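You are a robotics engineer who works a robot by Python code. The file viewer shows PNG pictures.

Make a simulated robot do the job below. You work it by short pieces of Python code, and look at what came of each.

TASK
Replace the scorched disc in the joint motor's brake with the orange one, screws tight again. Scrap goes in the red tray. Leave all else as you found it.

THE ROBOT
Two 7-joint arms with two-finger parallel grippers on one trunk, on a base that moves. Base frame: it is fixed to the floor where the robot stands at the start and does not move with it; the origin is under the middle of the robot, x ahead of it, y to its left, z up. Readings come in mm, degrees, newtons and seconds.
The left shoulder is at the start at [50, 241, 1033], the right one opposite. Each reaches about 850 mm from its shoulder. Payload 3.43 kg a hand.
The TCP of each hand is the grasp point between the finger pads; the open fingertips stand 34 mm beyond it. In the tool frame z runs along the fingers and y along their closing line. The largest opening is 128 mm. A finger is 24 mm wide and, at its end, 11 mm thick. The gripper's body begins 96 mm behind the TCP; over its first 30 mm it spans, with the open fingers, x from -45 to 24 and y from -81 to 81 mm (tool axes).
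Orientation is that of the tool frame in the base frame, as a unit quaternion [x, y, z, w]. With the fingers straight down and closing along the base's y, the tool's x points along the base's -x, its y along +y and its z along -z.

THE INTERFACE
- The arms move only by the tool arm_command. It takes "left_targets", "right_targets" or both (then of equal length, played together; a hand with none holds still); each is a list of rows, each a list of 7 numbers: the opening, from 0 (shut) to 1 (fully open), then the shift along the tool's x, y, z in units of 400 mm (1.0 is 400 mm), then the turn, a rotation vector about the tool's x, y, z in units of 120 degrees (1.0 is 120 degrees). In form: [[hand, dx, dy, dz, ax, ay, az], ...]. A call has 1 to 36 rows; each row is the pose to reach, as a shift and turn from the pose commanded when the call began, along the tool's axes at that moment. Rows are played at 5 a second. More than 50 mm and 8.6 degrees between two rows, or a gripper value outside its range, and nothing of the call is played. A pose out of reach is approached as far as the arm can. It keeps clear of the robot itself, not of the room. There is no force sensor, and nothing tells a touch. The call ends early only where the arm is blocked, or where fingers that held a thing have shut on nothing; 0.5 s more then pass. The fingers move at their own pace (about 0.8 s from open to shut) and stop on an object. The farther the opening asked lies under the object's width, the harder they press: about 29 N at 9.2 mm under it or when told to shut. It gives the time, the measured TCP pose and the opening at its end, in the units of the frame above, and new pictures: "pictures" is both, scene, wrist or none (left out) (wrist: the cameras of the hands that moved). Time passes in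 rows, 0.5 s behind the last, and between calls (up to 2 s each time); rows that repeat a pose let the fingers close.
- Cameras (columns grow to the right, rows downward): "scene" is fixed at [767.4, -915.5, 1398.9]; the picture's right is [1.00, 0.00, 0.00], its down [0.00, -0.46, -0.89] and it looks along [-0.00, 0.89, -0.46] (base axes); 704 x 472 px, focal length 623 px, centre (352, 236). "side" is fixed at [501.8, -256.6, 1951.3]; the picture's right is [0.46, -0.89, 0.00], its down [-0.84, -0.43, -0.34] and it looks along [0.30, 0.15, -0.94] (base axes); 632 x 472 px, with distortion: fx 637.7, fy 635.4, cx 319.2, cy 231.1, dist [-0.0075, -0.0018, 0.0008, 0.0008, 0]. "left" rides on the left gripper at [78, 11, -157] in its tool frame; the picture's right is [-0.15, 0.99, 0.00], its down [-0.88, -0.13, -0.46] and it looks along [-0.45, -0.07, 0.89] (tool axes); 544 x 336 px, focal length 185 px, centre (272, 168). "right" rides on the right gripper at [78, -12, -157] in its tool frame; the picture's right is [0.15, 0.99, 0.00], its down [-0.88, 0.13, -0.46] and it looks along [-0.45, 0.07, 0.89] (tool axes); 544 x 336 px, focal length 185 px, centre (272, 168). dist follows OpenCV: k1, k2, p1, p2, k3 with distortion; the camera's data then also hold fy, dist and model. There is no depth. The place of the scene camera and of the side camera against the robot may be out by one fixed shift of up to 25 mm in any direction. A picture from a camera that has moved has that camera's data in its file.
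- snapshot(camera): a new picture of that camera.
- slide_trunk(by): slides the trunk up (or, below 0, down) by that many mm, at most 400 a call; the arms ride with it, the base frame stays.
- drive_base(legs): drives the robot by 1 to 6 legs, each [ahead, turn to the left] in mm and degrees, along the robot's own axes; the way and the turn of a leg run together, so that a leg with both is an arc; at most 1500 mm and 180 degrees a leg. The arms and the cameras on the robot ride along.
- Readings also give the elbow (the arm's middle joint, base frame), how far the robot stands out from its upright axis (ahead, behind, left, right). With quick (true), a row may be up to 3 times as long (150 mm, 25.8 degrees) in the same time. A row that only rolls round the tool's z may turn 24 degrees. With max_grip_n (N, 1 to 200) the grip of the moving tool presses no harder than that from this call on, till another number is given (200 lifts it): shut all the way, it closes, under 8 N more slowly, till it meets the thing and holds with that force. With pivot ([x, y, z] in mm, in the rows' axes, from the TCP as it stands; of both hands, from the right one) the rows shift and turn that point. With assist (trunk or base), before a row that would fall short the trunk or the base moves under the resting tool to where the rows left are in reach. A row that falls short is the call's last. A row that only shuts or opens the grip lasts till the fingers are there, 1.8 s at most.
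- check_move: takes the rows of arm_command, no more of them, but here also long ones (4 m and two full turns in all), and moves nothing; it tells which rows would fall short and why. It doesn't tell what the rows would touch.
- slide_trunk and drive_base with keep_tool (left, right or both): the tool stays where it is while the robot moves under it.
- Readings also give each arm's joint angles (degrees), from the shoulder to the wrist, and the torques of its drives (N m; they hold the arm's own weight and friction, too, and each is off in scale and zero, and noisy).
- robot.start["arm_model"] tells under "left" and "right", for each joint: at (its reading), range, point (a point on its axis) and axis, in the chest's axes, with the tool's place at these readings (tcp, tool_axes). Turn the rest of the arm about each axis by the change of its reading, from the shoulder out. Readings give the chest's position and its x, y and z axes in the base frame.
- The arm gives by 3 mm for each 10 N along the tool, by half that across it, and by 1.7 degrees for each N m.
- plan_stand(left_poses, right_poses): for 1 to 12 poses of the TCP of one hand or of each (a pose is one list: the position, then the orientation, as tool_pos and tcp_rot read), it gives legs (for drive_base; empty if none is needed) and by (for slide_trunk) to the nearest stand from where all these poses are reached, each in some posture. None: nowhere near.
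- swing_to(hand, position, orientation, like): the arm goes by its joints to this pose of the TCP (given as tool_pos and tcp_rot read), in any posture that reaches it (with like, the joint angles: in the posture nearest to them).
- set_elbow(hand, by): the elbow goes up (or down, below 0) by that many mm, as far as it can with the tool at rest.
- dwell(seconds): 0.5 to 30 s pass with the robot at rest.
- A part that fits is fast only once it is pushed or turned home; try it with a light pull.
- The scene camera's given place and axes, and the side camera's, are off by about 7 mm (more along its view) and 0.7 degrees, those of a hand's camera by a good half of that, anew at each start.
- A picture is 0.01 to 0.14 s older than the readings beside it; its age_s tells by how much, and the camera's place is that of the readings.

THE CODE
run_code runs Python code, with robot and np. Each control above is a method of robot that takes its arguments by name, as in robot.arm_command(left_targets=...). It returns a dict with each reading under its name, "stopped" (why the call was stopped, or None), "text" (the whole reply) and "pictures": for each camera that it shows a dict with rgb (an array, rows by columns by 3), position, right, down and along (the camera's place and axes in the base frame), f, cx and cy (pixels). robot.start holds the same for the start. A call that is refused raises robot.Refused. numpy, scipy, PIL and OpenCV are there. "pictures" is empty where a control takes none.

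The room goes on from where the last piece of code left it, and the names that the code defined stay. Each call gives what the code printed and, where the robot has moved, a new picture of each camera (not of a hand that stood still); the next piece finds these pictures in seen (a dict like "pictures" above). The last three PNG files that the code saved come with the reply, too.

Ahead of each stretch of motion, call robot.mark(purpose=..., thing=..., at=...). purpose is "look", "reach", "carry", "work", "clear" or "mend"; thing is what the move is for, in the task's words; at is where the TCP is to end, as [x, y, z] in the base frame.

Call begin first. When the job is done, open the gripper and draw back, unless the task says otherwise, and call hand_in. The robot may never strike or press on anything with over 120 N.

Request:
begin()

```text
The code runs in /workdir/runs/start0.
clock: 0.0
left_tool_pos: [433.9, 360.8, 1165.8]
left_tcp_rot: [0.0, 1.0, 0.0, 0.0]
left_opening: 128.3
left_joint angles: [-24.3, 144.9, 42.9, 61.1, 133.4, -114.1, 13.4]
left_joint torques: [13.5, 4.68, 4.07, -3.36, 0.08, -0.01, -0.09]
left_elbow: [170.2, 408.0, 1267.7]
right_tool_pos: [425.6, -113.0, 1125.5]
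right_tcp_rot: [0.0, 1.0, 0.0, -0.001]
right_opening: 128.1
right_joint angles: [129.8, 21.3, -87.9, 72.8, -57.0, 115.2, -120.2]
right_joint torques: [10.7, -0.77, 5.02, -2.88, 0.02, -0.12, 0.23]
right_elbow: [279.3, -336.2, 1224.1]
trunk travel left (down, up): [-205.0, 196.0]
robot x, y, heading: [-2.0, -1.5, -0.0]
stands out: [480.0, 280.0, 480.0, 399.0]
chest position: [-0.1, -0.0, 1032.7]
chest axes: [[1.0, 0.0, 0.0], [0.0, 1.0, 0.0], [0.0, 0.0, 1.0]]
at 0 s; pictures: scene, right, left, side
```

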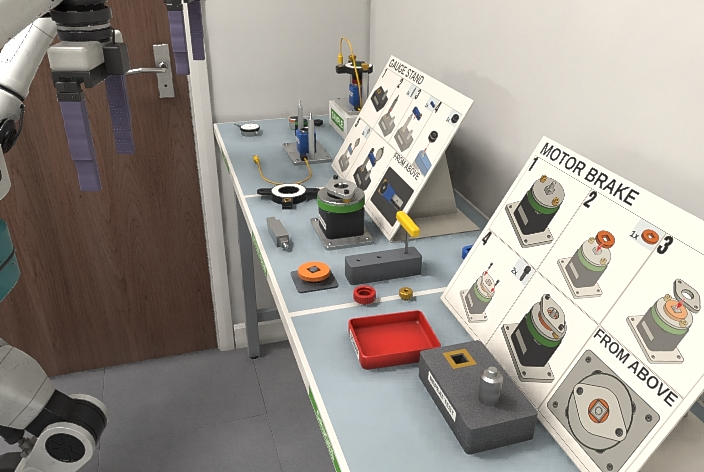

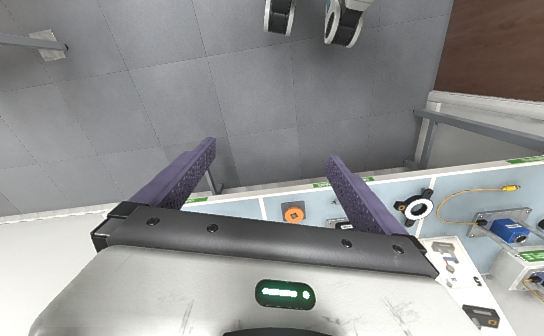

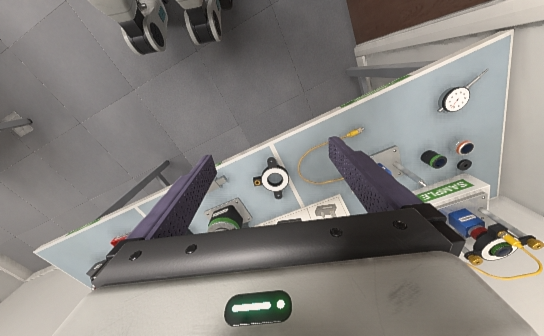

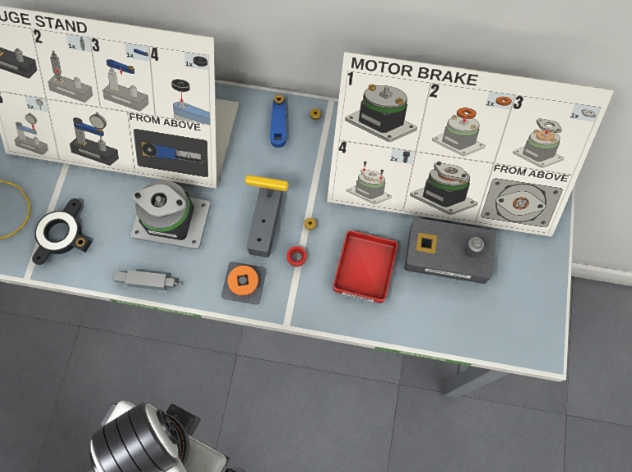

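```python
from PIL import Image
import cv2
print(robot.start.keys())
print(robot.start['arm_model'])
P=robot.start['pictures']
for k,v in P.items():
    print(k,{a:(b if a!='rgb' else b.shape) for a,b in v.items()})
def crop(img,x0,y0,x1,y1,s,name):
    im=Image.fromarray(img[y0:y1,x0:x1]).resize(((x1-x0)*s,(y1-y0)*s),Image.LANCZOS); im.save(name)
crop(P['scene']['rgb'],430,120,704,472,4,'a.png')
crop(P['scene']['rgb'],250,160,450,320,6,'b.png')
crop(P['side']['rgb'],110,150,330,320,6,'c.png')
```

```text
dict_keys(['stopped', 'text', 'clock', 'left_tool_pos', 'left_tcp_rot', 'left_opening', 'left_joint angles', 'left_joint torques', 'left_elbow', 'right_tool_pos', 'right_tcp_rot', 'right_opening', 'right_joint angles', 'right_joint torques', 'right_elbow', 'trunk travel left (down, up)', 'robot x, y, heading', 'stands out', 'chest position', 'chest axes', 'pictures', 'arm_model'])
{'left': {'at': [-24.25, 144.95, 42.9, 61.13, 133.38, -114.13, 13.36], 'range': [[-66.0, 170.0], [-23.0, 147.0], [-147.0, 147.0], [2.0, 144.0], [-164.0, 164.0], [-115.0, 115.0], [-172.0, 172.0]], 'point': [[50.0, 176.8, 0.0], [50.0, 241.2, 0.0], [81.3, 294.6, 69.4], [170.8, 408.0, 232.5], [253.9, 403.2, 284.3], [435.0, 360.2, 367.7], [435.1, 360.3, 312.7]], 'axis': [[0.0, -1.0, 0.0], [0.9118, 0.0, -0.4107], [-0.3362, -0.5743, -0.7464], [0.4479, 0.5997, -0.6632], [-0.8879, 0.2108, -0.409], [-0.231, -0.973, 0.0], [-0.0001, 0.0, 1.0]], 'slides': [False, False, False, False, False, False, False], 'tcp': [435.1, 360.3, 131.7], 'tool_axes': [[-1.0, -0.0001, -0.0001], [-0.0001, 1.0, 0.0], [0.0001, 0.0, -1.0]]}, 'right': {'at': [129.84, 21.34, -87.91, 72.84, -56.97, 115.16, -120.2], 'range': [[-66.0, 170.0], [-23.0, 147.0], [-147.0, 147.0], [2.0, 144.0], [-164.0, 164.0], [-115.0, 115.0], [-172.0, 172.0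]], 'point': [[50.0, -176.7, 0.0], [50.0, -241.1, 0.0], [116.5, -275.0, 55.5], [276.8, -335.3, 190.2], [332.7, -272.7, 240.9], [425.6, -113.2, 327.7], [425.6, -113.1, 272.7]], 'axis': [[0.0, -1.0, 0.0], [0.6406, 0.0, -0.7678], [0.7152, -0.3638, 0.5967], [-0.6504, -0.034, 0.7588], [0.4554, 0.782, 0.4255], [-0.8642, 0.5032, 0.0002], [0.0, 0.0004, -1.0]], 'slides': [False, False, False, False, False, False, False], 'tcp': [425.6, -113.1, 91.7], 'tool_axes': [[-1.0, 0.0003, 0.0], [0.0003, 1.0, 0.0004], [0.0, 0.0004, -1.0]]}}
scene {'position': array([ 767.4, -915.5, 1398.9]), 'right': array([1.   , 0.003, 0.   ]), 'down': array([ 0.0014, -0.4641, -0.8858]), 'along': array([-0.0026,  0.8858, -0.4641]), 'f': 623.3, 'cx': 352.0, 'cy': 236.0, 'age_s': 0.043, 'rgb': (472, 704, 3)}
right {'position': array([ 347.7, -125.1, 1282. ]), 'right': array([-1.469e-01,  9.892e-01,  2.000e-04]), 'down': array([0.88  , 0.1306, 0.4566]), 'along': array([ 0.4517,  0.0672, -0.8896]), 'f': 185.4, 'cx': 272.0, 'cy': 168.0, 'age_s': 0.026, 'rgb': (336, 544, 3)}
left {'position': array([ 357.9,  371.9, 1323.2]), 'right': array([ 0.1463,  0.9892, -0.0011]), 'down': array([ 0.881 , -0.1298,  0.4549]), 'along': array([ 0.4498, -0.0674, -0.8906]), 'f': 185.4, 'cx': 272.0, 'cy': 168.0, 'age_s': 0.026, 'rgb': (336, 544, 3)}
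side {'position': array([ 501.8, -256.6, 1951.3]), 'right': array([ 0.455 , -0.8905,  0.    ]), 'down': array([-0.8379, -0.4281, -0.3386]), 'along': array([ 0.3016,  0.1541, -0.9409]), 'f': 637.7, 'cx': 319.2, 'cy': 231.1, 'fy': 635.4, 'dist': array([-0.0075, -0.0018,  0.0008,  0.0008,  0.    ]), 'model': 'radial', 'age_s': 0.032, 'rgb': (472, 632, 3)}
at 0 s; pictures: a.png, b.png, c.png
```

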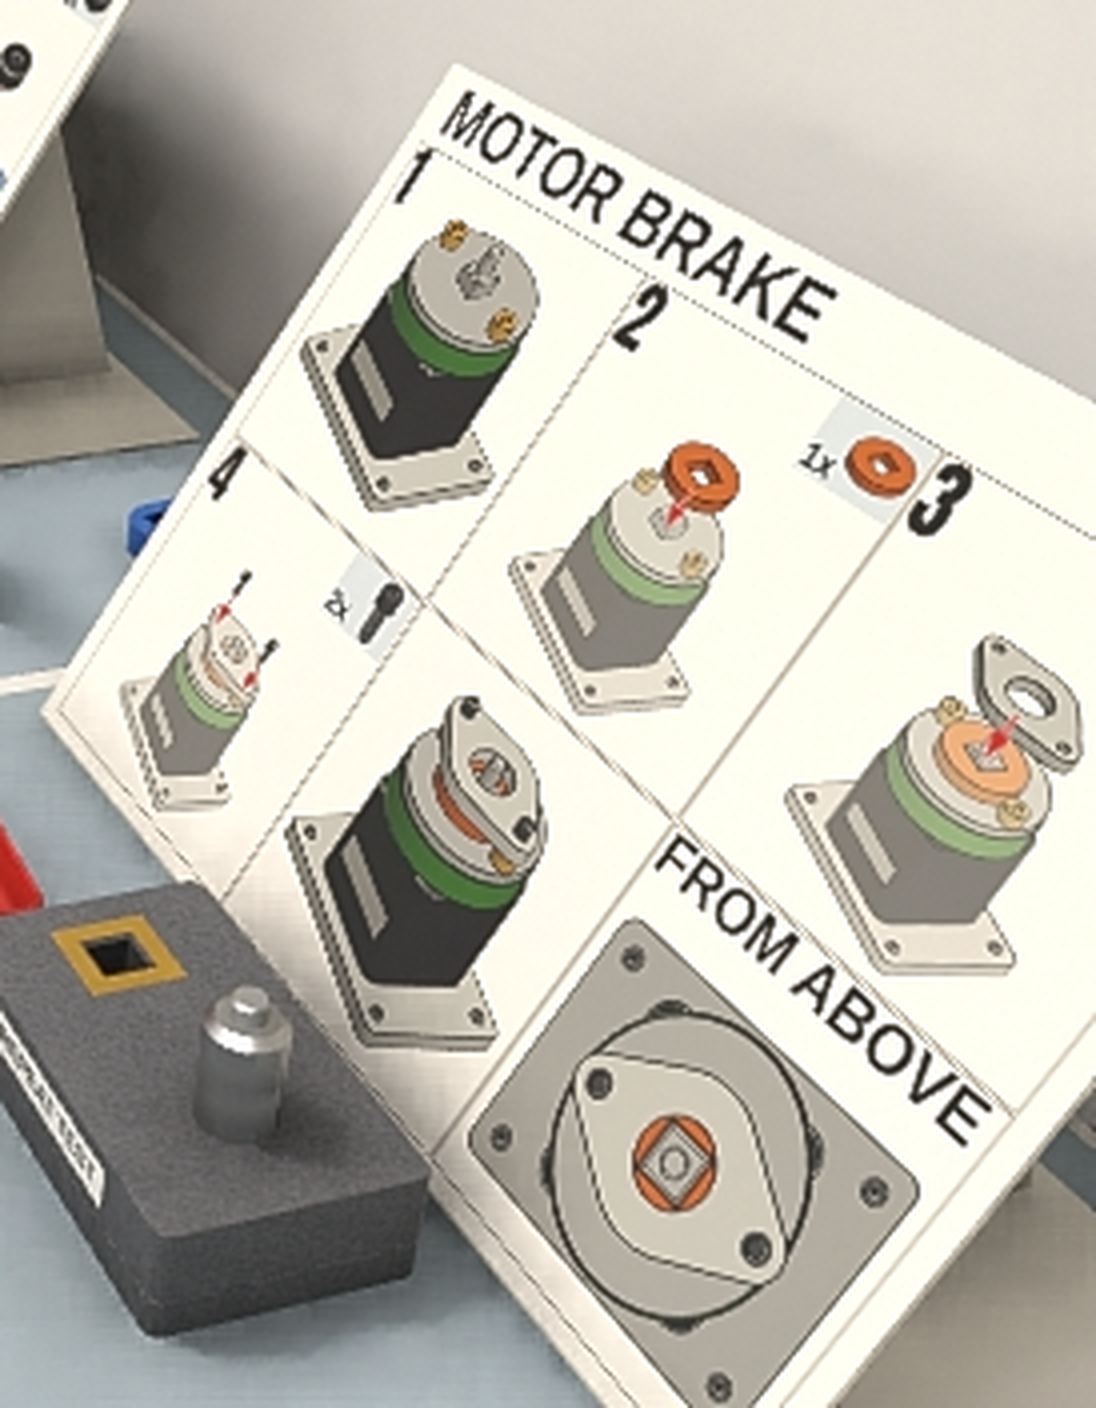

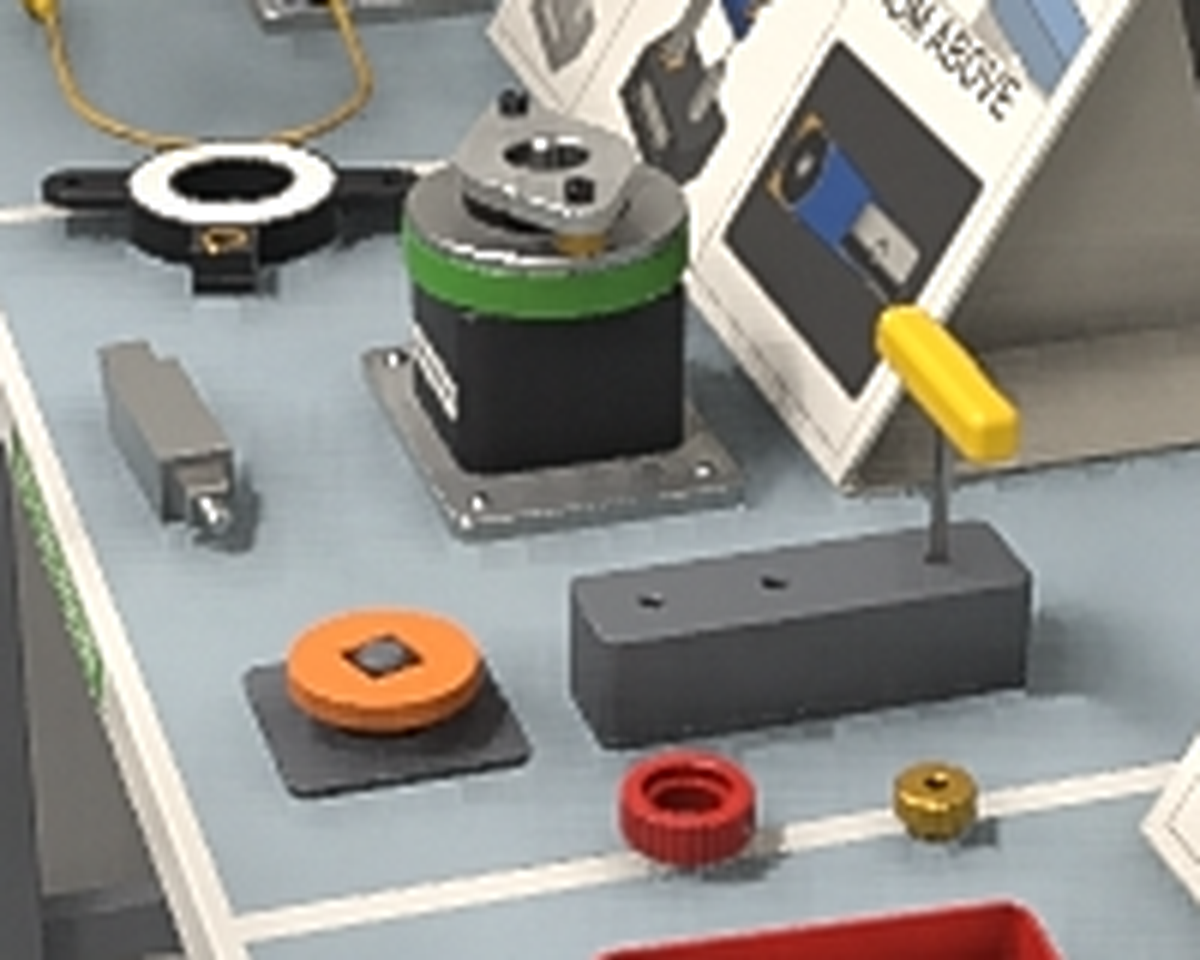

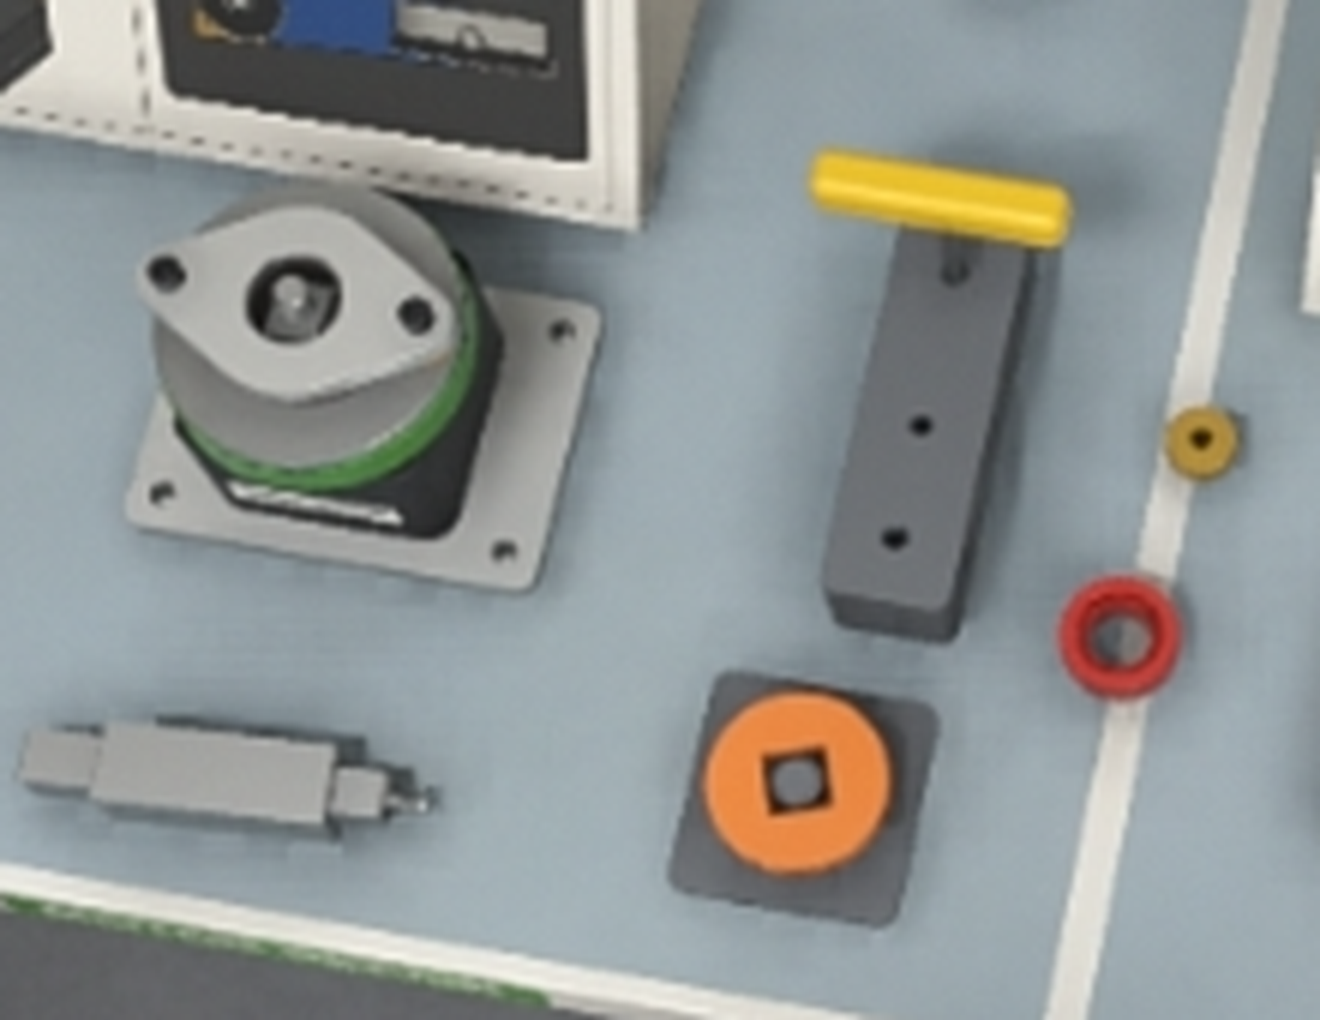

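```python
from scipy.spatial.transform import Rotation as R
def ray(c,u,v):
    fy=c.get('fy',c['f'])
    if 'dist' in c:
        K=np.array([[c['f'],0,c['cx']],[0,fy,c['cy']],[0,0,1]])
        x,y=cv2.undistortPoints(np.array([[[u,v]]],float),K,np.array(c['dist'])).ravel()
    else: x,y=(u-c['cx'])/c['f'],(v-c['cy'])/fy
    d=x*np.array(c['right'])+y*np.array(c['down'])+np.array(c['along'])
    return np.array(c['position'],float),d/np.linalg.norm(d)
def proj(c,p):
    q=np.array(p,float)-c['position']
    x,y,z=q@c['right'],q@c['down'],q@c['along']
    x=x/z;y=y/z
    if 'dist' in c:
        k1,k2,p1,p2,k3=c['dist'];r2=x*x+y*y
        s=1+k1*r2+k2*r2*r2
        x,y=x*s+2*p1*x*y+p2*(r2+2*x*x),y*s+p1*(r2+2*y*y)+2*p2*x*y
    return np.stack([c['cx']+c['f']*x,c['cy']+c.get('fy',c['f'])*y],-1)
def tri(obs):
    A=np.zeros((3,3));b=np.zeros(3);rs=[]
    for c,u,v in obs:
        o,d=ray(c,u,v);M=np.eye(3)-np.outer(d,d);A+=M;b+=M@o;rs.append((o,M))
    p=np.linalg.solve(A,b)
    return p,[round(float(np.linalg.norm(M@(p-o))),1) for o,M in rs]
def onz(c,u,v,z):
    o,d=ray(c,u,v);return o+d*(z-o[2])/d[2]
S=P['scene'];D=P['side']
def sb(x,y): return (S,250+(x+.5)/6-.5,160+(y+.5)/6-.5)
def sc(x,y): return (D,110+(x+.5)/6-.5,150+(y+.5)/6-.5)
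F={'screwL':((513,97),(166,272)),'screwR':((579,185),(416,314)),'hole1':((651,600),(895,538)),'hole2':((774,582),(921,425)),
'keyhole':((937,559),(956,272)),'orange':((383,655),(797,780)),'handle':((945,368),(940,195)),'brass':((936,782),(1201,438)),
'base_nr':((478,500),(504,550)),'base_fr':((704,468),(562,330)),'base_nl':((396,357),(162,493)),'plate':((546,153),(293,299)),'red':((688,785),(1120,632)),'board':((848,490),(638,228))}
np.set_printoptions(precision=2,suppress=True)
for k,(a,b) in F.items(): print(k,*tri([sb(*a),sc(*b)]))
import time
def avg(cam,n=8):
    ims=[]
    for i in range(n):
        r=robot.snapshot(camera=cam);c=r['pictures'][cam];ims.append(c['rgb'].astype(float))
    c=dict(c);print('std',np.std(ims,0).mean(),r.get('clock'));c['rgb']=np.mean(ims,0).round().astype(np.uint8);return c
D2=avg('side',4)
crop(D2['rgb'],325,45,620,245,5,'a.png')
crop(P['right']['rgb'],250,170,450,260,6,'b.png')
crop(P['left']['rgb'],150,140,350,260,6,'c.png')
```

```text
screwL [736.57 216.61 940.53] [5.8, 5.8]
screwR [758.49 146.25 939.91] [5.5, 5.5]
hole1 [779.78   8.57 871.17] [5.0, 5.0]
hole2 [815.07  19.19 871.14] [4.9, 4.9]
keyhole [863.44  33.91 870.88] [5.5, 5.5]
orange [703.72   0.88 857.33] [5.0, 5.0]
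handle [862.46  33.22 932.79] [4.8, 4.8]
brass [856.82 -53.94 850.09] [4.7, 4.7]
base_nr [727.62 119.3  844.25] [6.4, 6.4]
base_fr [798.64 140.81 844.43] [6.2, 6.2]
base_nl [696.05 223.04 843.28] [6.3, 6.3]
plate [747.59 181.99 935.4 ] [5.5, 5.5]
red [789.14 -61.82 853.91] [4.7, 4.7]
board [843.5  140.59 836.19] [4.8, 4.8]
std 0.6114950688271306 None
at 0 s; pictures: a.png, b.png, c.png
```

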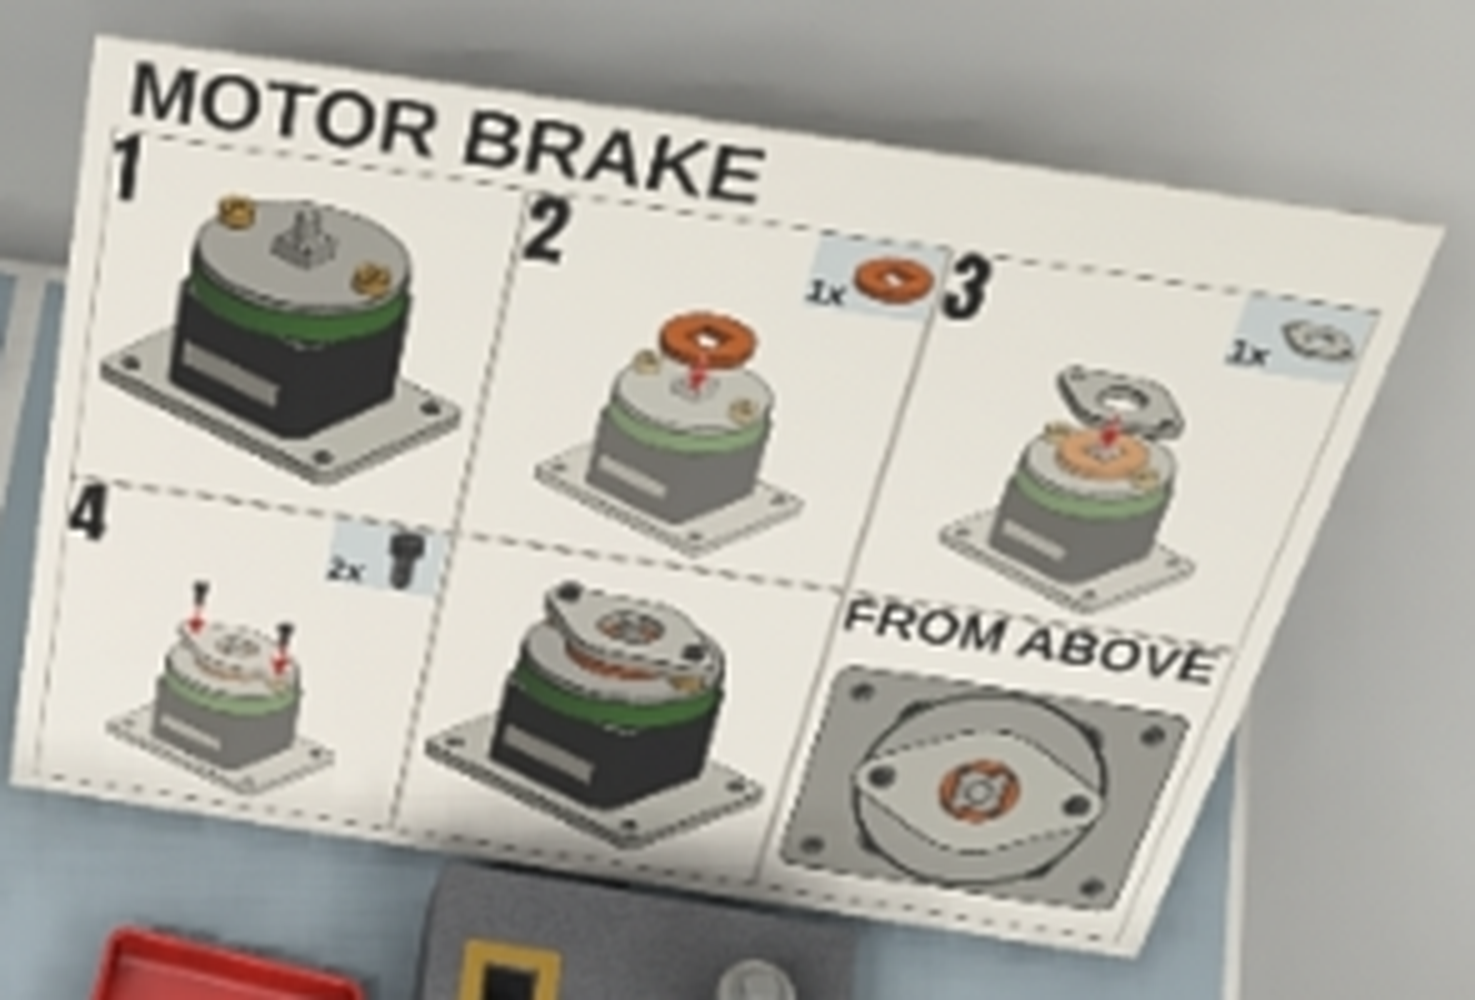

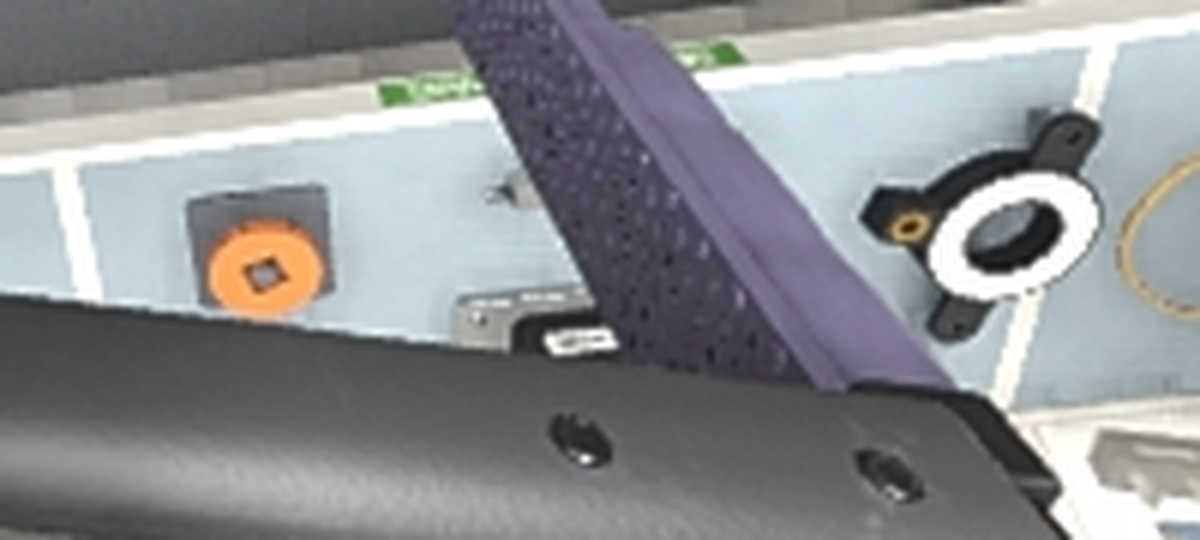

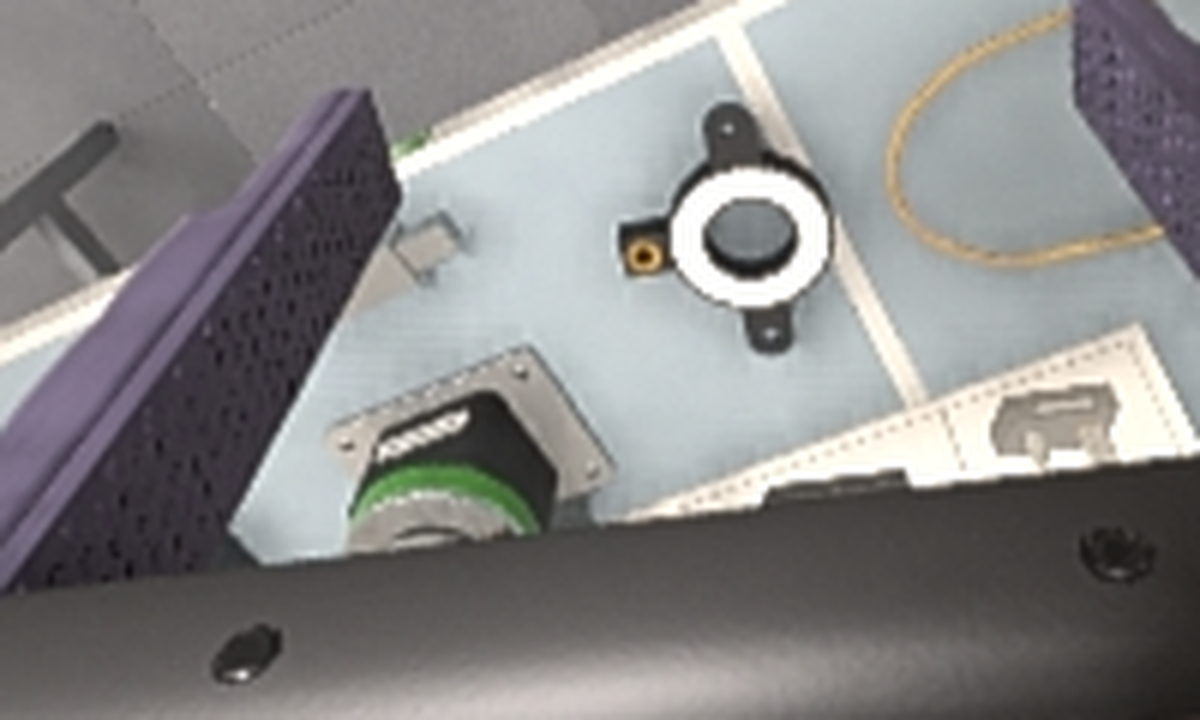

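```python
for k,(a,b) in {'boardtopR':((473,99),(214,38)),'mb_topL':((544,136),(344,52)),'mb_botL':((441,299),(327,201)),'tray_nl':((348,319),(334,292)),'tray_fl':((421,310),(348,230)),'edge':((288,315),(287,327))}.items():
    print(k,*tri([(S,*a),(D,*b)]))
print('tray',onz(D,365,266,855))
AM=robot.start['arm_model']
def fk(hand,q,chest=None,axes=None):
    m=AM[hand];Rm=np.eye(3);t=np.zeros(3);pts=[]
    for i in range(7):
        p=np.array(m['point'][i]);a=np.array(m['axis'][i]);a=a/np.linalg.norm(a)
        pts.append(Rm@p+t)
        Ri=R.from_rotvec(a*np.radians(q[i]-m['at'][i])).as_matrix()
        t=t+Rm@(p-Ri@p);Rm=Rm@Ri
    pos=Rm@np.array(m['tcp'])+t;rot=Rm@np.array(m['tool_axes']).T
    if chest is not None:
        A=np.array(axes).T;pos=A@pos+chest;rot=A@rot;pts=[A@p+chest for p in pts]
    return pos,rot,pts
for e in (2,10,20,30,45,60):
    q=list(AM['right']['at']);q[3]=e;_,_,pts=fk('right',q);print(e,np.linalg.norm(pts[5]-pts[1]))
def down(yaw): return R.from_euler('z',yaw,degrees=True)*R.from_quat([0,1,0,0])
def pose(p,yaw): return list(map(float,p))+list(map(float,down(yaw).as_quat()))
r=robot.plan_stand(right_poses=[pose([863,34,945],107),pose([737,217,1060],107),pose([758,146,1040],17),pose([704,1,885],17),pose([810,-170,900],17)],left_poses=[pose([748,182,965],-73),pose([815,19,910],-30)])
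print(r['text'])
```

```text
boardtopR [ 983.68  179.55 1102.8 ] [5.0, 5.0]
mb_topL [1057.08  -14.61 1099.18] [4.1, 4.1]
mb_botL [914.73 -60.29 836.77] [4.8, 4.8]
tray_nl [ 760.35 -153.31  860.93] [1.2, 1.2]
tray_fl [ 874.01 -123.91  858.2 ] [3.8, 3.8]
edge [ 668.7  -106.6   836.39] [4.2, 4.2]
tray [ 831.16 -180.45  855.  ]
2 610.5446395855915
10 611.1070966812977
20 607.6255906569851
30 599.5209567543852
45 578.8402036187236
60 548.258650461913
legs: [[0.0, 11.3], [382.4, 0.0], [0.0, -11.3]]
by: 100.0
at 0 s; pictures: scene, side
```

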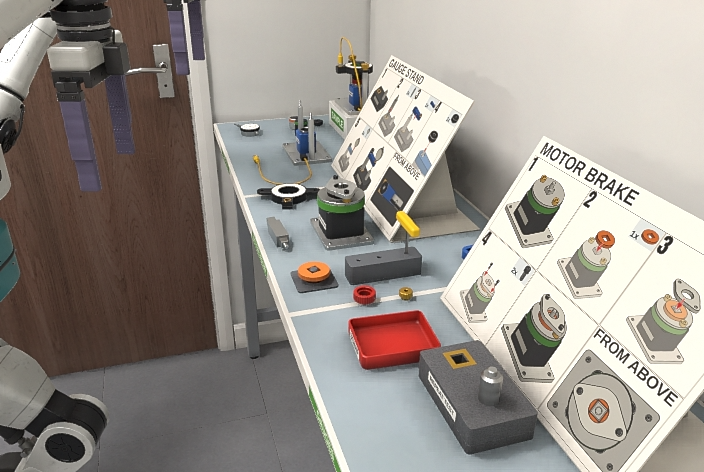

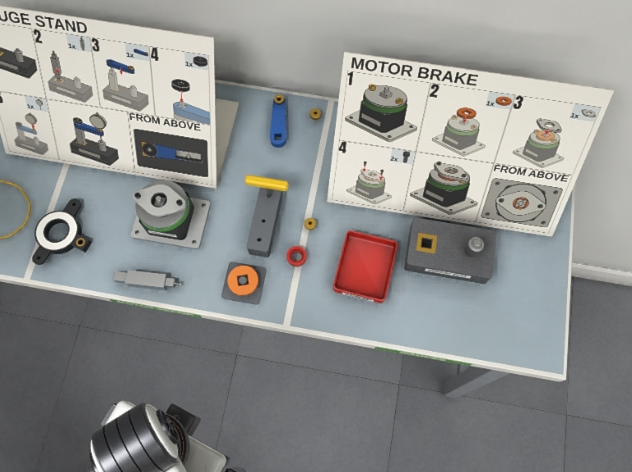

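```python
robot.mark(purpose='reach',thing='hex key',at=[782,26,1125])
r=robot.slide_trunk(by=150,keep_tool='both');print(r['text'])
r=robot.drive_base(legs=[[270,0],[75,17]]);print(r['text'])
last=r
```

```text
clock: 2.8
left_tool_pos: [434.2, 360.9, 1165.2]
left_tcp_rot: [0.0, 1.0, 0.0, 0.0]
left_opening: 128.3
left_joint angles: [-25.4, 131.2, 37.3, 90.5, 126.6, -93.8, 23.9]
left_joint torques: [13.33, 5.15, 5.82, -3.19, 0.1, -0.05, -0.13]
left_elbow: [156.5, 466.7, 1367.6]
right_tool_pos: [425.7, -113.2, 1123.6]
right_tcp_rot: [0.0, 1.0, 0.0, -0.001]
right_opening: 128.1
right_joint angles: [118.1, 30.3, -93.7, 96.9, -64.6, 97.4, -112.4]
right_joint torques: [11.21, -0.75, 6.15, -2.41, 0.05, -0.1, 0.2]
right_elbow: [293.9, -379.5, 1312.1]
trunk travel left (down, up): [-355.0, 46.0]
robot x, y, heading: [-2.0, -1.5, -0.0]
stands out: [480.0, 280.0, 539.0, 440.0]
chest position: [-0.3, 0.1, 1183.5]
chest axes: [[1.0, 0.0, 0.0001], [0.0, 1.0, 0.0], [-0.0001, 0.0, 1.0]]
clock: 6.0
left_tool_pos: [652.4, 482.5, 1164.8]
left_tcp_rot: [-0.148, 0.989, 0.0, 0.0]
left_opening: 128.3
left_joint angles: [-25.4, 131.3, 37.3, 90.3, 126.7, -93.8, 23.9]
left_joint torques: [13.26, 5.33, 5.76, -3.15, 0.06, 0.02, -0.13]
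left_elbow: [353.2, 501.6, 1369.9]
right_tool_pos: [781.0, 27.8, 1125.2]
right_tcp_rot: [-0.148, 0.989, 0.0, 0.0]
right_opening: 128.1
right_joint angles: [118.1, 30.2, -93.6, 96.7, -64.6, 97.6, -112.5]
right_joint torques: [11.2, -1.03, 6.04, -2.48, 0.03, -0.13, 0.23]
right_elbow: [733.2, -265.2, 1311.5]
trunk travel left (down, up): [-354.0, 47.0]
robot x, y, heading: [342.1, 13.5, 16.9]
stands out: [481.0, 280.0, 539.0, 440.0]
chest position: [339.4, 12.1, 1183.4]
chest axes: [[0.9563, 0.2923, -0.0001], [-0.2923, 0.9563, -0.0004], [0.0, 0.0004, 1.0]]
at 6 s; pictures: scene, right, left, side
```

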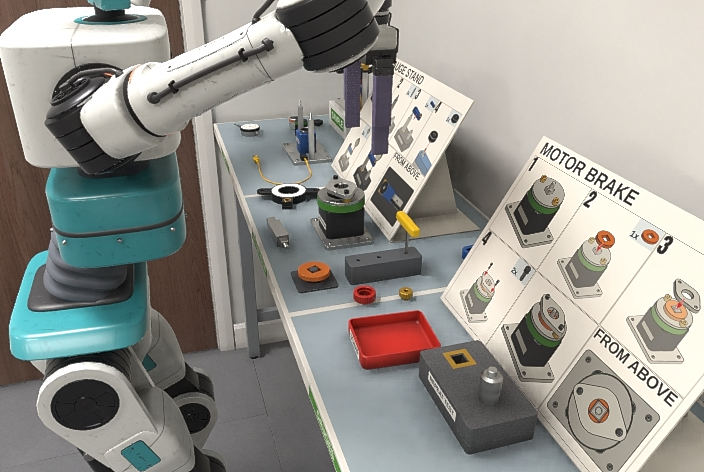

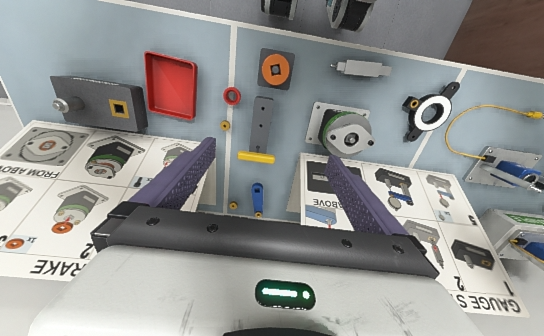

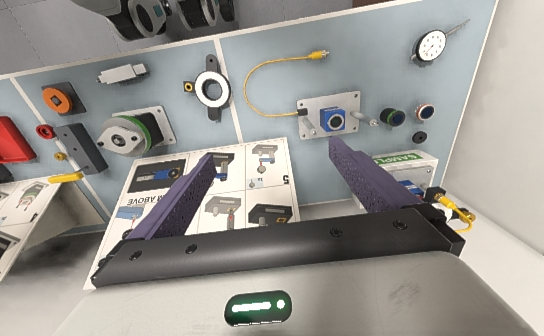

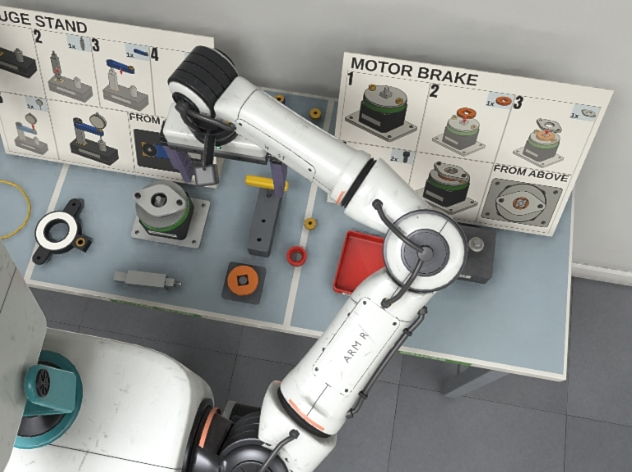

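```python
def avg(cam,n=4):
    ims=[]
    for i in range(n):
        r=robot.snapshot(camera=cam);c=r['pictures'][cam];ims.append(c['rgb'].astype(float))
    c=dict(c);c['f32']=np.mean(ims,0).astype(np.float32);c['rgb']=c['f32'].round().astype(np.uint8);c['name']=cam
    c['read']={k:v for k,v in last.items() if k not in('pictures','text')}
    return c
V={}
V['R0']=avg('right');V['L0']=avg('left');V['S0']=avg('scene');V['D0']=D2
from PIL import ImageDraw
def zoom(c,u,v,w,h,s,pts=(),gamma=1.0,lines=()):
    x0=int(round(u-w/2));y0=int(round(v-h/2))
    src=c.get('f32',c['rgb']).astype(np.float32)
    M=np.array([[s,0,(-x0+.5)*s-.5],[0,s,(-y0+.5)*s-.5]],float)
    a=cv2.warpAffine(src,M,(w*s,h*s),flags=cv2.INTER_CUBIC)
    a=(255*(np.clip(a,0,255)/255)**gamma).astype(np.uint8)
    im=Image.fromarray(a);d=ImageDraw.Draw(im)
    st=10 if s>=5 else 20
    T=lambda p:((p[0]-x0+.5)*s-.5,(p[1]-y0+.5)*s-.5)
    for x in range(x0,x0+w):
        if x%st==0: X=T((x,0))[0];d.line([X,0,X,8],fill=(255,0,255));d.text((X+2,8),str(x),fill=(255,0,255))
    for y in range(y0,y0+h):
        if y%st==0: Y=T((0,y))[1];d.line([0,Y,8,Y],fill=(255,0,255));d.text((10,Y-5),str(y),fill=(255,0,255))
    for p in pts:
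        X,Y=T(p);d.line([X-4,Y,X+4,Y],fill=(0,255,0));d.line([X,Y-4,X,Y+4],fill=(0,255,0))
    for L in lines: d.line([T(p) for p in L],fill=(255,0,0))
    return im
def mont(ims,name,cols=None):
    cols=cols or len(ims);w=max(i.width for i in ims);h=max(i.height for i in ims);rows=-(-len(ims)//cols)
    m=Image.new('RGB',(w*cols,h*rows))
    for k,i in enumerate(ims): m.paste(i,((k%cols)*w,(k//cols)*h))
    m.save(name)
zoom(V['R0'],300,110,180,140,8).save('a.png')
zoom(V['L0'],110,125,170,140,8).save('b.png')
for k in('R0','L0'):
    c=V[k];h=c['name'];print({a:b for a,b in c.items() if a not in('rgb','f32','read')})
    Rt=R.from_quat(last[h+'_tcp_rot']).as_matrix();print(Rt.T@(c['position']-last[h+'_tool_pos']),last[h+'_tool_pos'],last[h+'_tcp_rot'],last[h+'_joint angles'])
    print(fk(h,last[h+'_joint angles'],last['chest position'],last['chest axes'])[0])
```

```text
{'position': array([ 710.4,   -6.8, 1282.6]), 'right': array([-0.43,  0.9 , -0.  ]), 'down': array([0.8 , 0.38, 0.46]), 'along': array([ 0.41,  0.19, -0.89]), 'f': 185.4, 'cx': 272.0, 'cy': 168.0, 'age_s': 0.052, 'name': 'right'}
[  77.64  -12.42 -157.4 ] [781.0, 27.8, 1125.2] [-0.148, 0.989, 0.0, 0.0] [118.1, 30.2, -93.6, 96.7, -64.6, 97.6, -112.5]
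[ 780.02   28.39 1125.46]
{'position': array([ 576. ,  471.8, 1322.3]), 'right': array([-0.15,  0.99,  0.  ]), 'down': array([0.88, 0.13, 0.46]), 'along': array([ 0.45,  0.07, -0.89]), 'f': 185.4, 'cx': 272.0, 'cy': 168.0, 'age_s': 0.052, 'name': 'left'}
[  76.19   12.13 -157.5 ] [652.4, 482.5, 1164.8] [-0.148, 0.989, 0.0, 0.0] [-25.4, 131.3, 37.3, 90.3, 126.7, -93.8, 23.9]
[ 650.84  483.62 1165.43]
at 6 s; pictures: a.png, b.png
```

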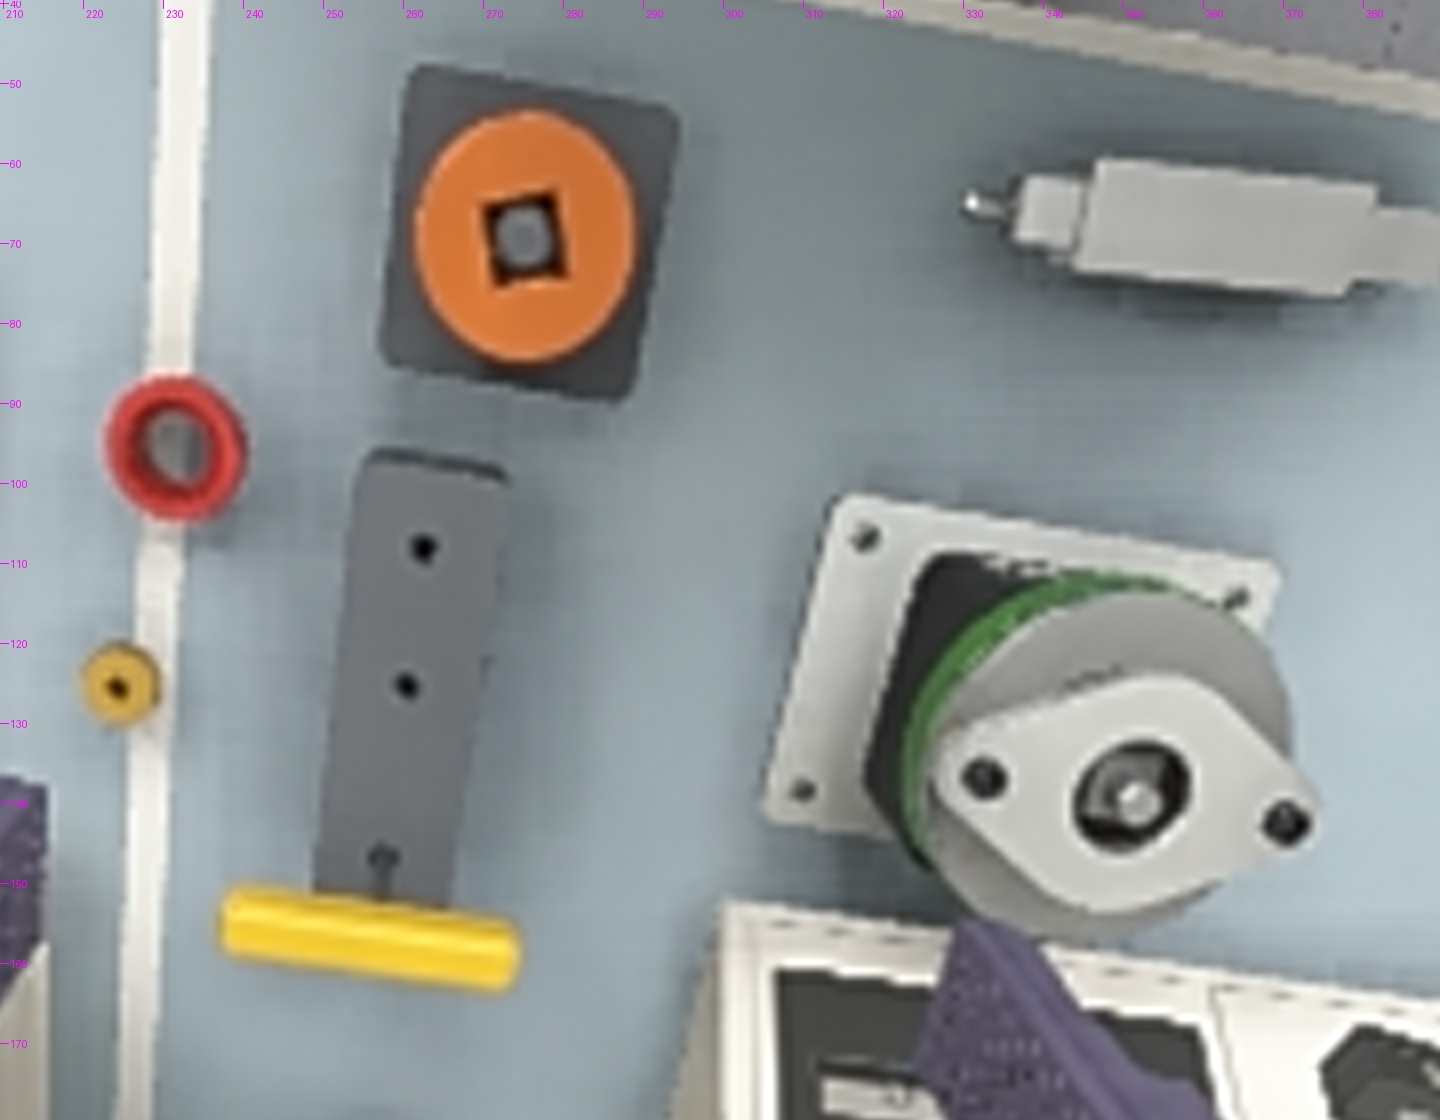

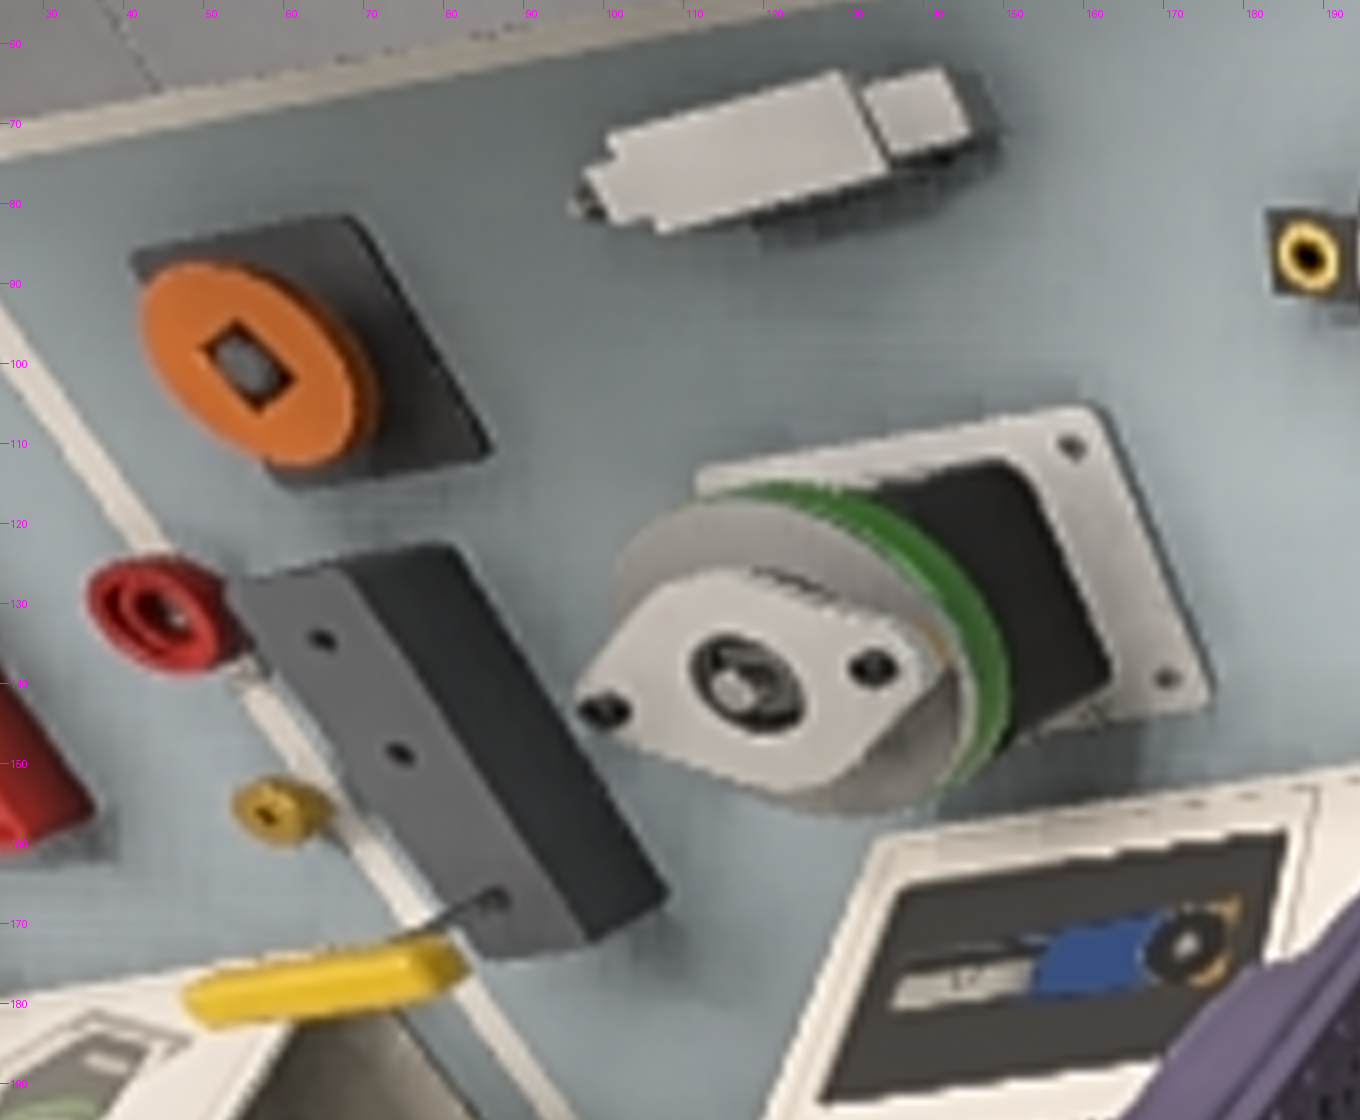

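```python
from scipy.optimize import least_squares
def blob(c,u,v,rad,dark=True,it=3):
    g=c.get('f32',c['rgb']).astype(np.float32).mean(2);s=8
    for _ in range(it):
        n=int(rad*1.9*s)*2+1
        M=np.array([[s,0,n//2-u*s],[0,s,n//2-v*s]],float)
        a=cv2.warpAffine(g,M,(n,n),flags=cv2.INTER_CUBIC,borderMode=cv2.BORDER_REPLICATE)
        if not dark:a=-a
        yy,xx=np.mgrid[:n,:n];rr=np.hypot(xx-n//2,yy-n//2)/s
        bg=np.median(a[(rr>rad*1.45)&(rr<rad*1.9)]);fg=np.percentile(a[rr<rad],15)
        w=np.clip((bg-a)/(bg-fg+1e-6)-.3,0,.3)*(rr<rad*1.7)
        if w.sum()==0:return None
        u+=((w*xx).sum()/w.sum()-n//2)/s;v+=((w*yy).sum()/w.sum()-n//2)/s
    return np.array([u,v])
OBS={}
def z2p(u,v,w,h,s,X,Y): return np.array([int(round(u-w/2))+(X+.5)/s-.5,int(round(v-h/2))+(Y+.5)/s-.5])
RAD={'hole1':3.3,'hole2':3.3,'brass':2.8,'base_nr':3.6,'base_fr':3.6,'base_nl':3.6,'base_fl':3.6,'screwL':5.5,'screwR':5.5,'ringb':4}
def addobs(vn,name,uv,refine=True,p3=None):
    c=V[vn]
    if refine and name in RAD:
        p=PT.get(name,np.array([780,100,850.]));rad=max(1.5,RAD[name]*c['f']/((p-c['position'])@c['along']))
        b=blob(c,uv[0],uv[1],rad)
        if b is None or np.linalg.norm(b-uv)>max(1.5,rad):print('bad',vn,name,uv,b);return
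        uv=b
    OBS[(vn,name)]=np.array(uv,float)
PT={k:tri([sb(*a),sc(*b)])[0] for k,(a,b) in F.items() if k in RAD or k in('orange','plate')}
PT['base_fl']=np.array([767,245,844.]);PT['ringb']=onz(D,81,242,855)
for k,(a,b) in F.items():
    if k in PT:
        if not k.startswith('base'): addobs('S0',k,np.array(sb(*a)[1:]),refine=k not in('brass','screwL'))
        addobs('D0',k,np.array(sc(*b)[1:]))
OBS[('S0','screwL')]=np.array(sb(513,102)[1:])
addobs('D0','ringb',np.array([81,242.]));addobs('S0','ringb',np.array(sb(226,240)[1:]),False)
for k,XY in {'hole1':(423,548),'hole2':(406,686),'brass':(118,688),'base_nr':(865,538),'base_fr':(803,791),'screwR':(984,778),'screwL':(1286,823)}.items(): addobs('R0',k,z2p(300,110,180,140,8,*XY))
for k,XY in {'orange':(525,238),'plate':(1131,796),'base_nl':(1237,599)}.items(): addobs('R0',k,z2p(300,110,180,140,8,*XY),False)
addobs('R0','ringb',np.array([414,103.]))
for k,XY in {'hole1':(321,639),'hole2':(400,753),'brass':(267,814),'base_nl':(1072,446),'base_fl':(1168,678),'screwL':(873,667),'ringb':(1308,256)}.items(): addobs('L0',k,z2p(110,125,170,140,8,*XY))
for k,XY in {'orange':(249,366),'plate':(747,683),'screwR':(604,711)}.items(): addobs('L0',k,z2p(110,125,170,140,8,*XY),False)
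CAL={n:np.zeros(6) for n in('right','left','scene','side')};DV={}
V['D0']['name']='side'
def corr(c,cal=None,dv=None):
    cal=CAL[c['name']] if cal is None else cal
    A=np.array([c['right'],c['down'],c['along']]).T
    U,_,Wt=np.linalg.svd(A);A=U@Wt
    o=dict(c);p=c['position']+A@cal[:3];A2=A@R.from_rotvec(np.radians(cal[3:])).as_matrix()
    if dv is not None: p=p+dv[:3];A2=R.from_rotvec(np.radians(dv[3:])).as_matrix()@A2
    o['position']=p;o['right'],o['down'],o['along']=A2.T
    o['cx']=c['cx']-.5;o['cy']=c['cy']-.5
    return o
def C(vn): return corr(V[vn],None,DV.get(vn))
def BA(sp=0.5,sr=0.08,verbose=True,extra=None):
    vs=sorted({v for v,_ in OBS});hv=[v for v in vs if V[v]['name'] in('left','right')];ps=sorted({p for _,p in OBS});cs=list(CAL)
    x0=np.concatenate([CAL[c] for c in cs]+[DV.get(v,np.zeros(6)) for v in hv]+[PT[p] for p in ps])
    by={v:([ps.index(p) for (w,p) in OBS if w==v],np.array([uv for (w,p),uv in OBS.items() if w==v])) for v in vs}
    def un(x):
        return {c:x[6*i:6*i+6] for i,c in enumerate(cs)},{v:x[24+6*i:30+6*i] for i,v in enumerate(hv)},x[24+6*len(hv):].reshape(-1,3)
    def f(x):
        cal,dv,pt=un(x);r=[]
        for v in vs:
            e=(proj(corr(V[v],cal[V[v]['name']],dv.get(v)),pt[by[v][0]])-by[v][1]).ravel()/0.2
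            r.append(np.sign(e)*np.sqrt(8*(np.sqrt(1+e*e/4)-1)))
        for c in cs: r.append(cal[c]/(np.array([3,3,4,.4,.4,.4]) if c in('left','right') else np.array([15,15,18,.7,.7,.7])))
        for v in hv: r.append(dv[v]/np.array([sp]*3+[sr]*3))
        if extra: r.append(extra(cal,dv,dict(zip(ps,pt))))
        return np.concatenate(r)
    s=least_squares(f,x0,diff_step=None,x_scale='jac');cal,dv,pt=un(s.x);sd=un(np.sqrt(np.diag(np.linalg.inv(s.jac.T@s.jac))))
    CAL.update(cal);DV.update(dv);PT.update(dict(zip(ps,pt)))
    if verbose:
        for c in cs:print(c,cal[c],sd[0][c])
        for v in hv[-8:]:print(v,dv[v])
        for i,p in enumerate(ps):print(p,pt[i],sd[2][i])
        E={k:np.linalg.norm(proj(C(k[0]),PT[k[1]])-uv) for k,uv in OBS.items()}
        print('rms',np.sqrt(np.mean(np.square(list(E.values())))),[(k,round(e,2)) for k,e in E.items() if e>.5])
BA()
```

```text
right [ 0.39 -0.08 -0.96  0.01 -0.09 -0.37] [2.65 2.38 3.06 0.29 0.25 0.23]
left [-0.35  0.01  1.88  0.05  0.39  0.44] [2.85 2.42 3.13 0.28 0.26 0.23]
scene [ 2.24 -5.42 -5.27  0.18  0.06  0.16] [5.63 7.   9.33 0.3  0.27 0.29]
side [-3.7   0.73 -9.24 -0.13  0.28 -0.2 ] [5.57 5.99 6.64 0.32 0.29 0.23]
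L0 [ 0.01 -0.01 -0.03  0.02  0.01 -0.01]
R0 [-0.01  0.01  0.01 -0.01 -0.    0.01]
base_fl [-5647.83  8136.1  16612.77] [2.56e+09 3.15e+09 6.29e+09]
base_fr [797.57 135.39 855.74] [ 4.14  4.65 11.21]
base_nl [695.99 217.02 853.93] [3.06 2.86 4.6 ]
base_nr [727.51 113.61 855.1 ] [3.15 3.18 5.71]
brass [855.71 -59.49 860.07] [3.55 3.56 4.75]
hole1 [778.6    3.01 881.18] [3.2  3.22 4.48]
hole2 [813.86  13.75 880.96] [3.29 3.21 4.49]
orange [702.82  -4.45 867.55] [3.11 3.24 4.57]
plate [746.54 175.92 945.55] [2.89 2.72 3.94]
ringb [630.87 293.88 862.49] [3.03 2.88 4.58]
screwL [735.94 211.33 948.65] [2.87 2.69 3.93]
screwR [757.09 140.61 950.36] [2.91 2.75 3.92]
rms 0.1984305131851382 [(('S0', 'screwR'), np.float64(0.89))]
at 6 s; pictures: none, as the robot has not moved
```

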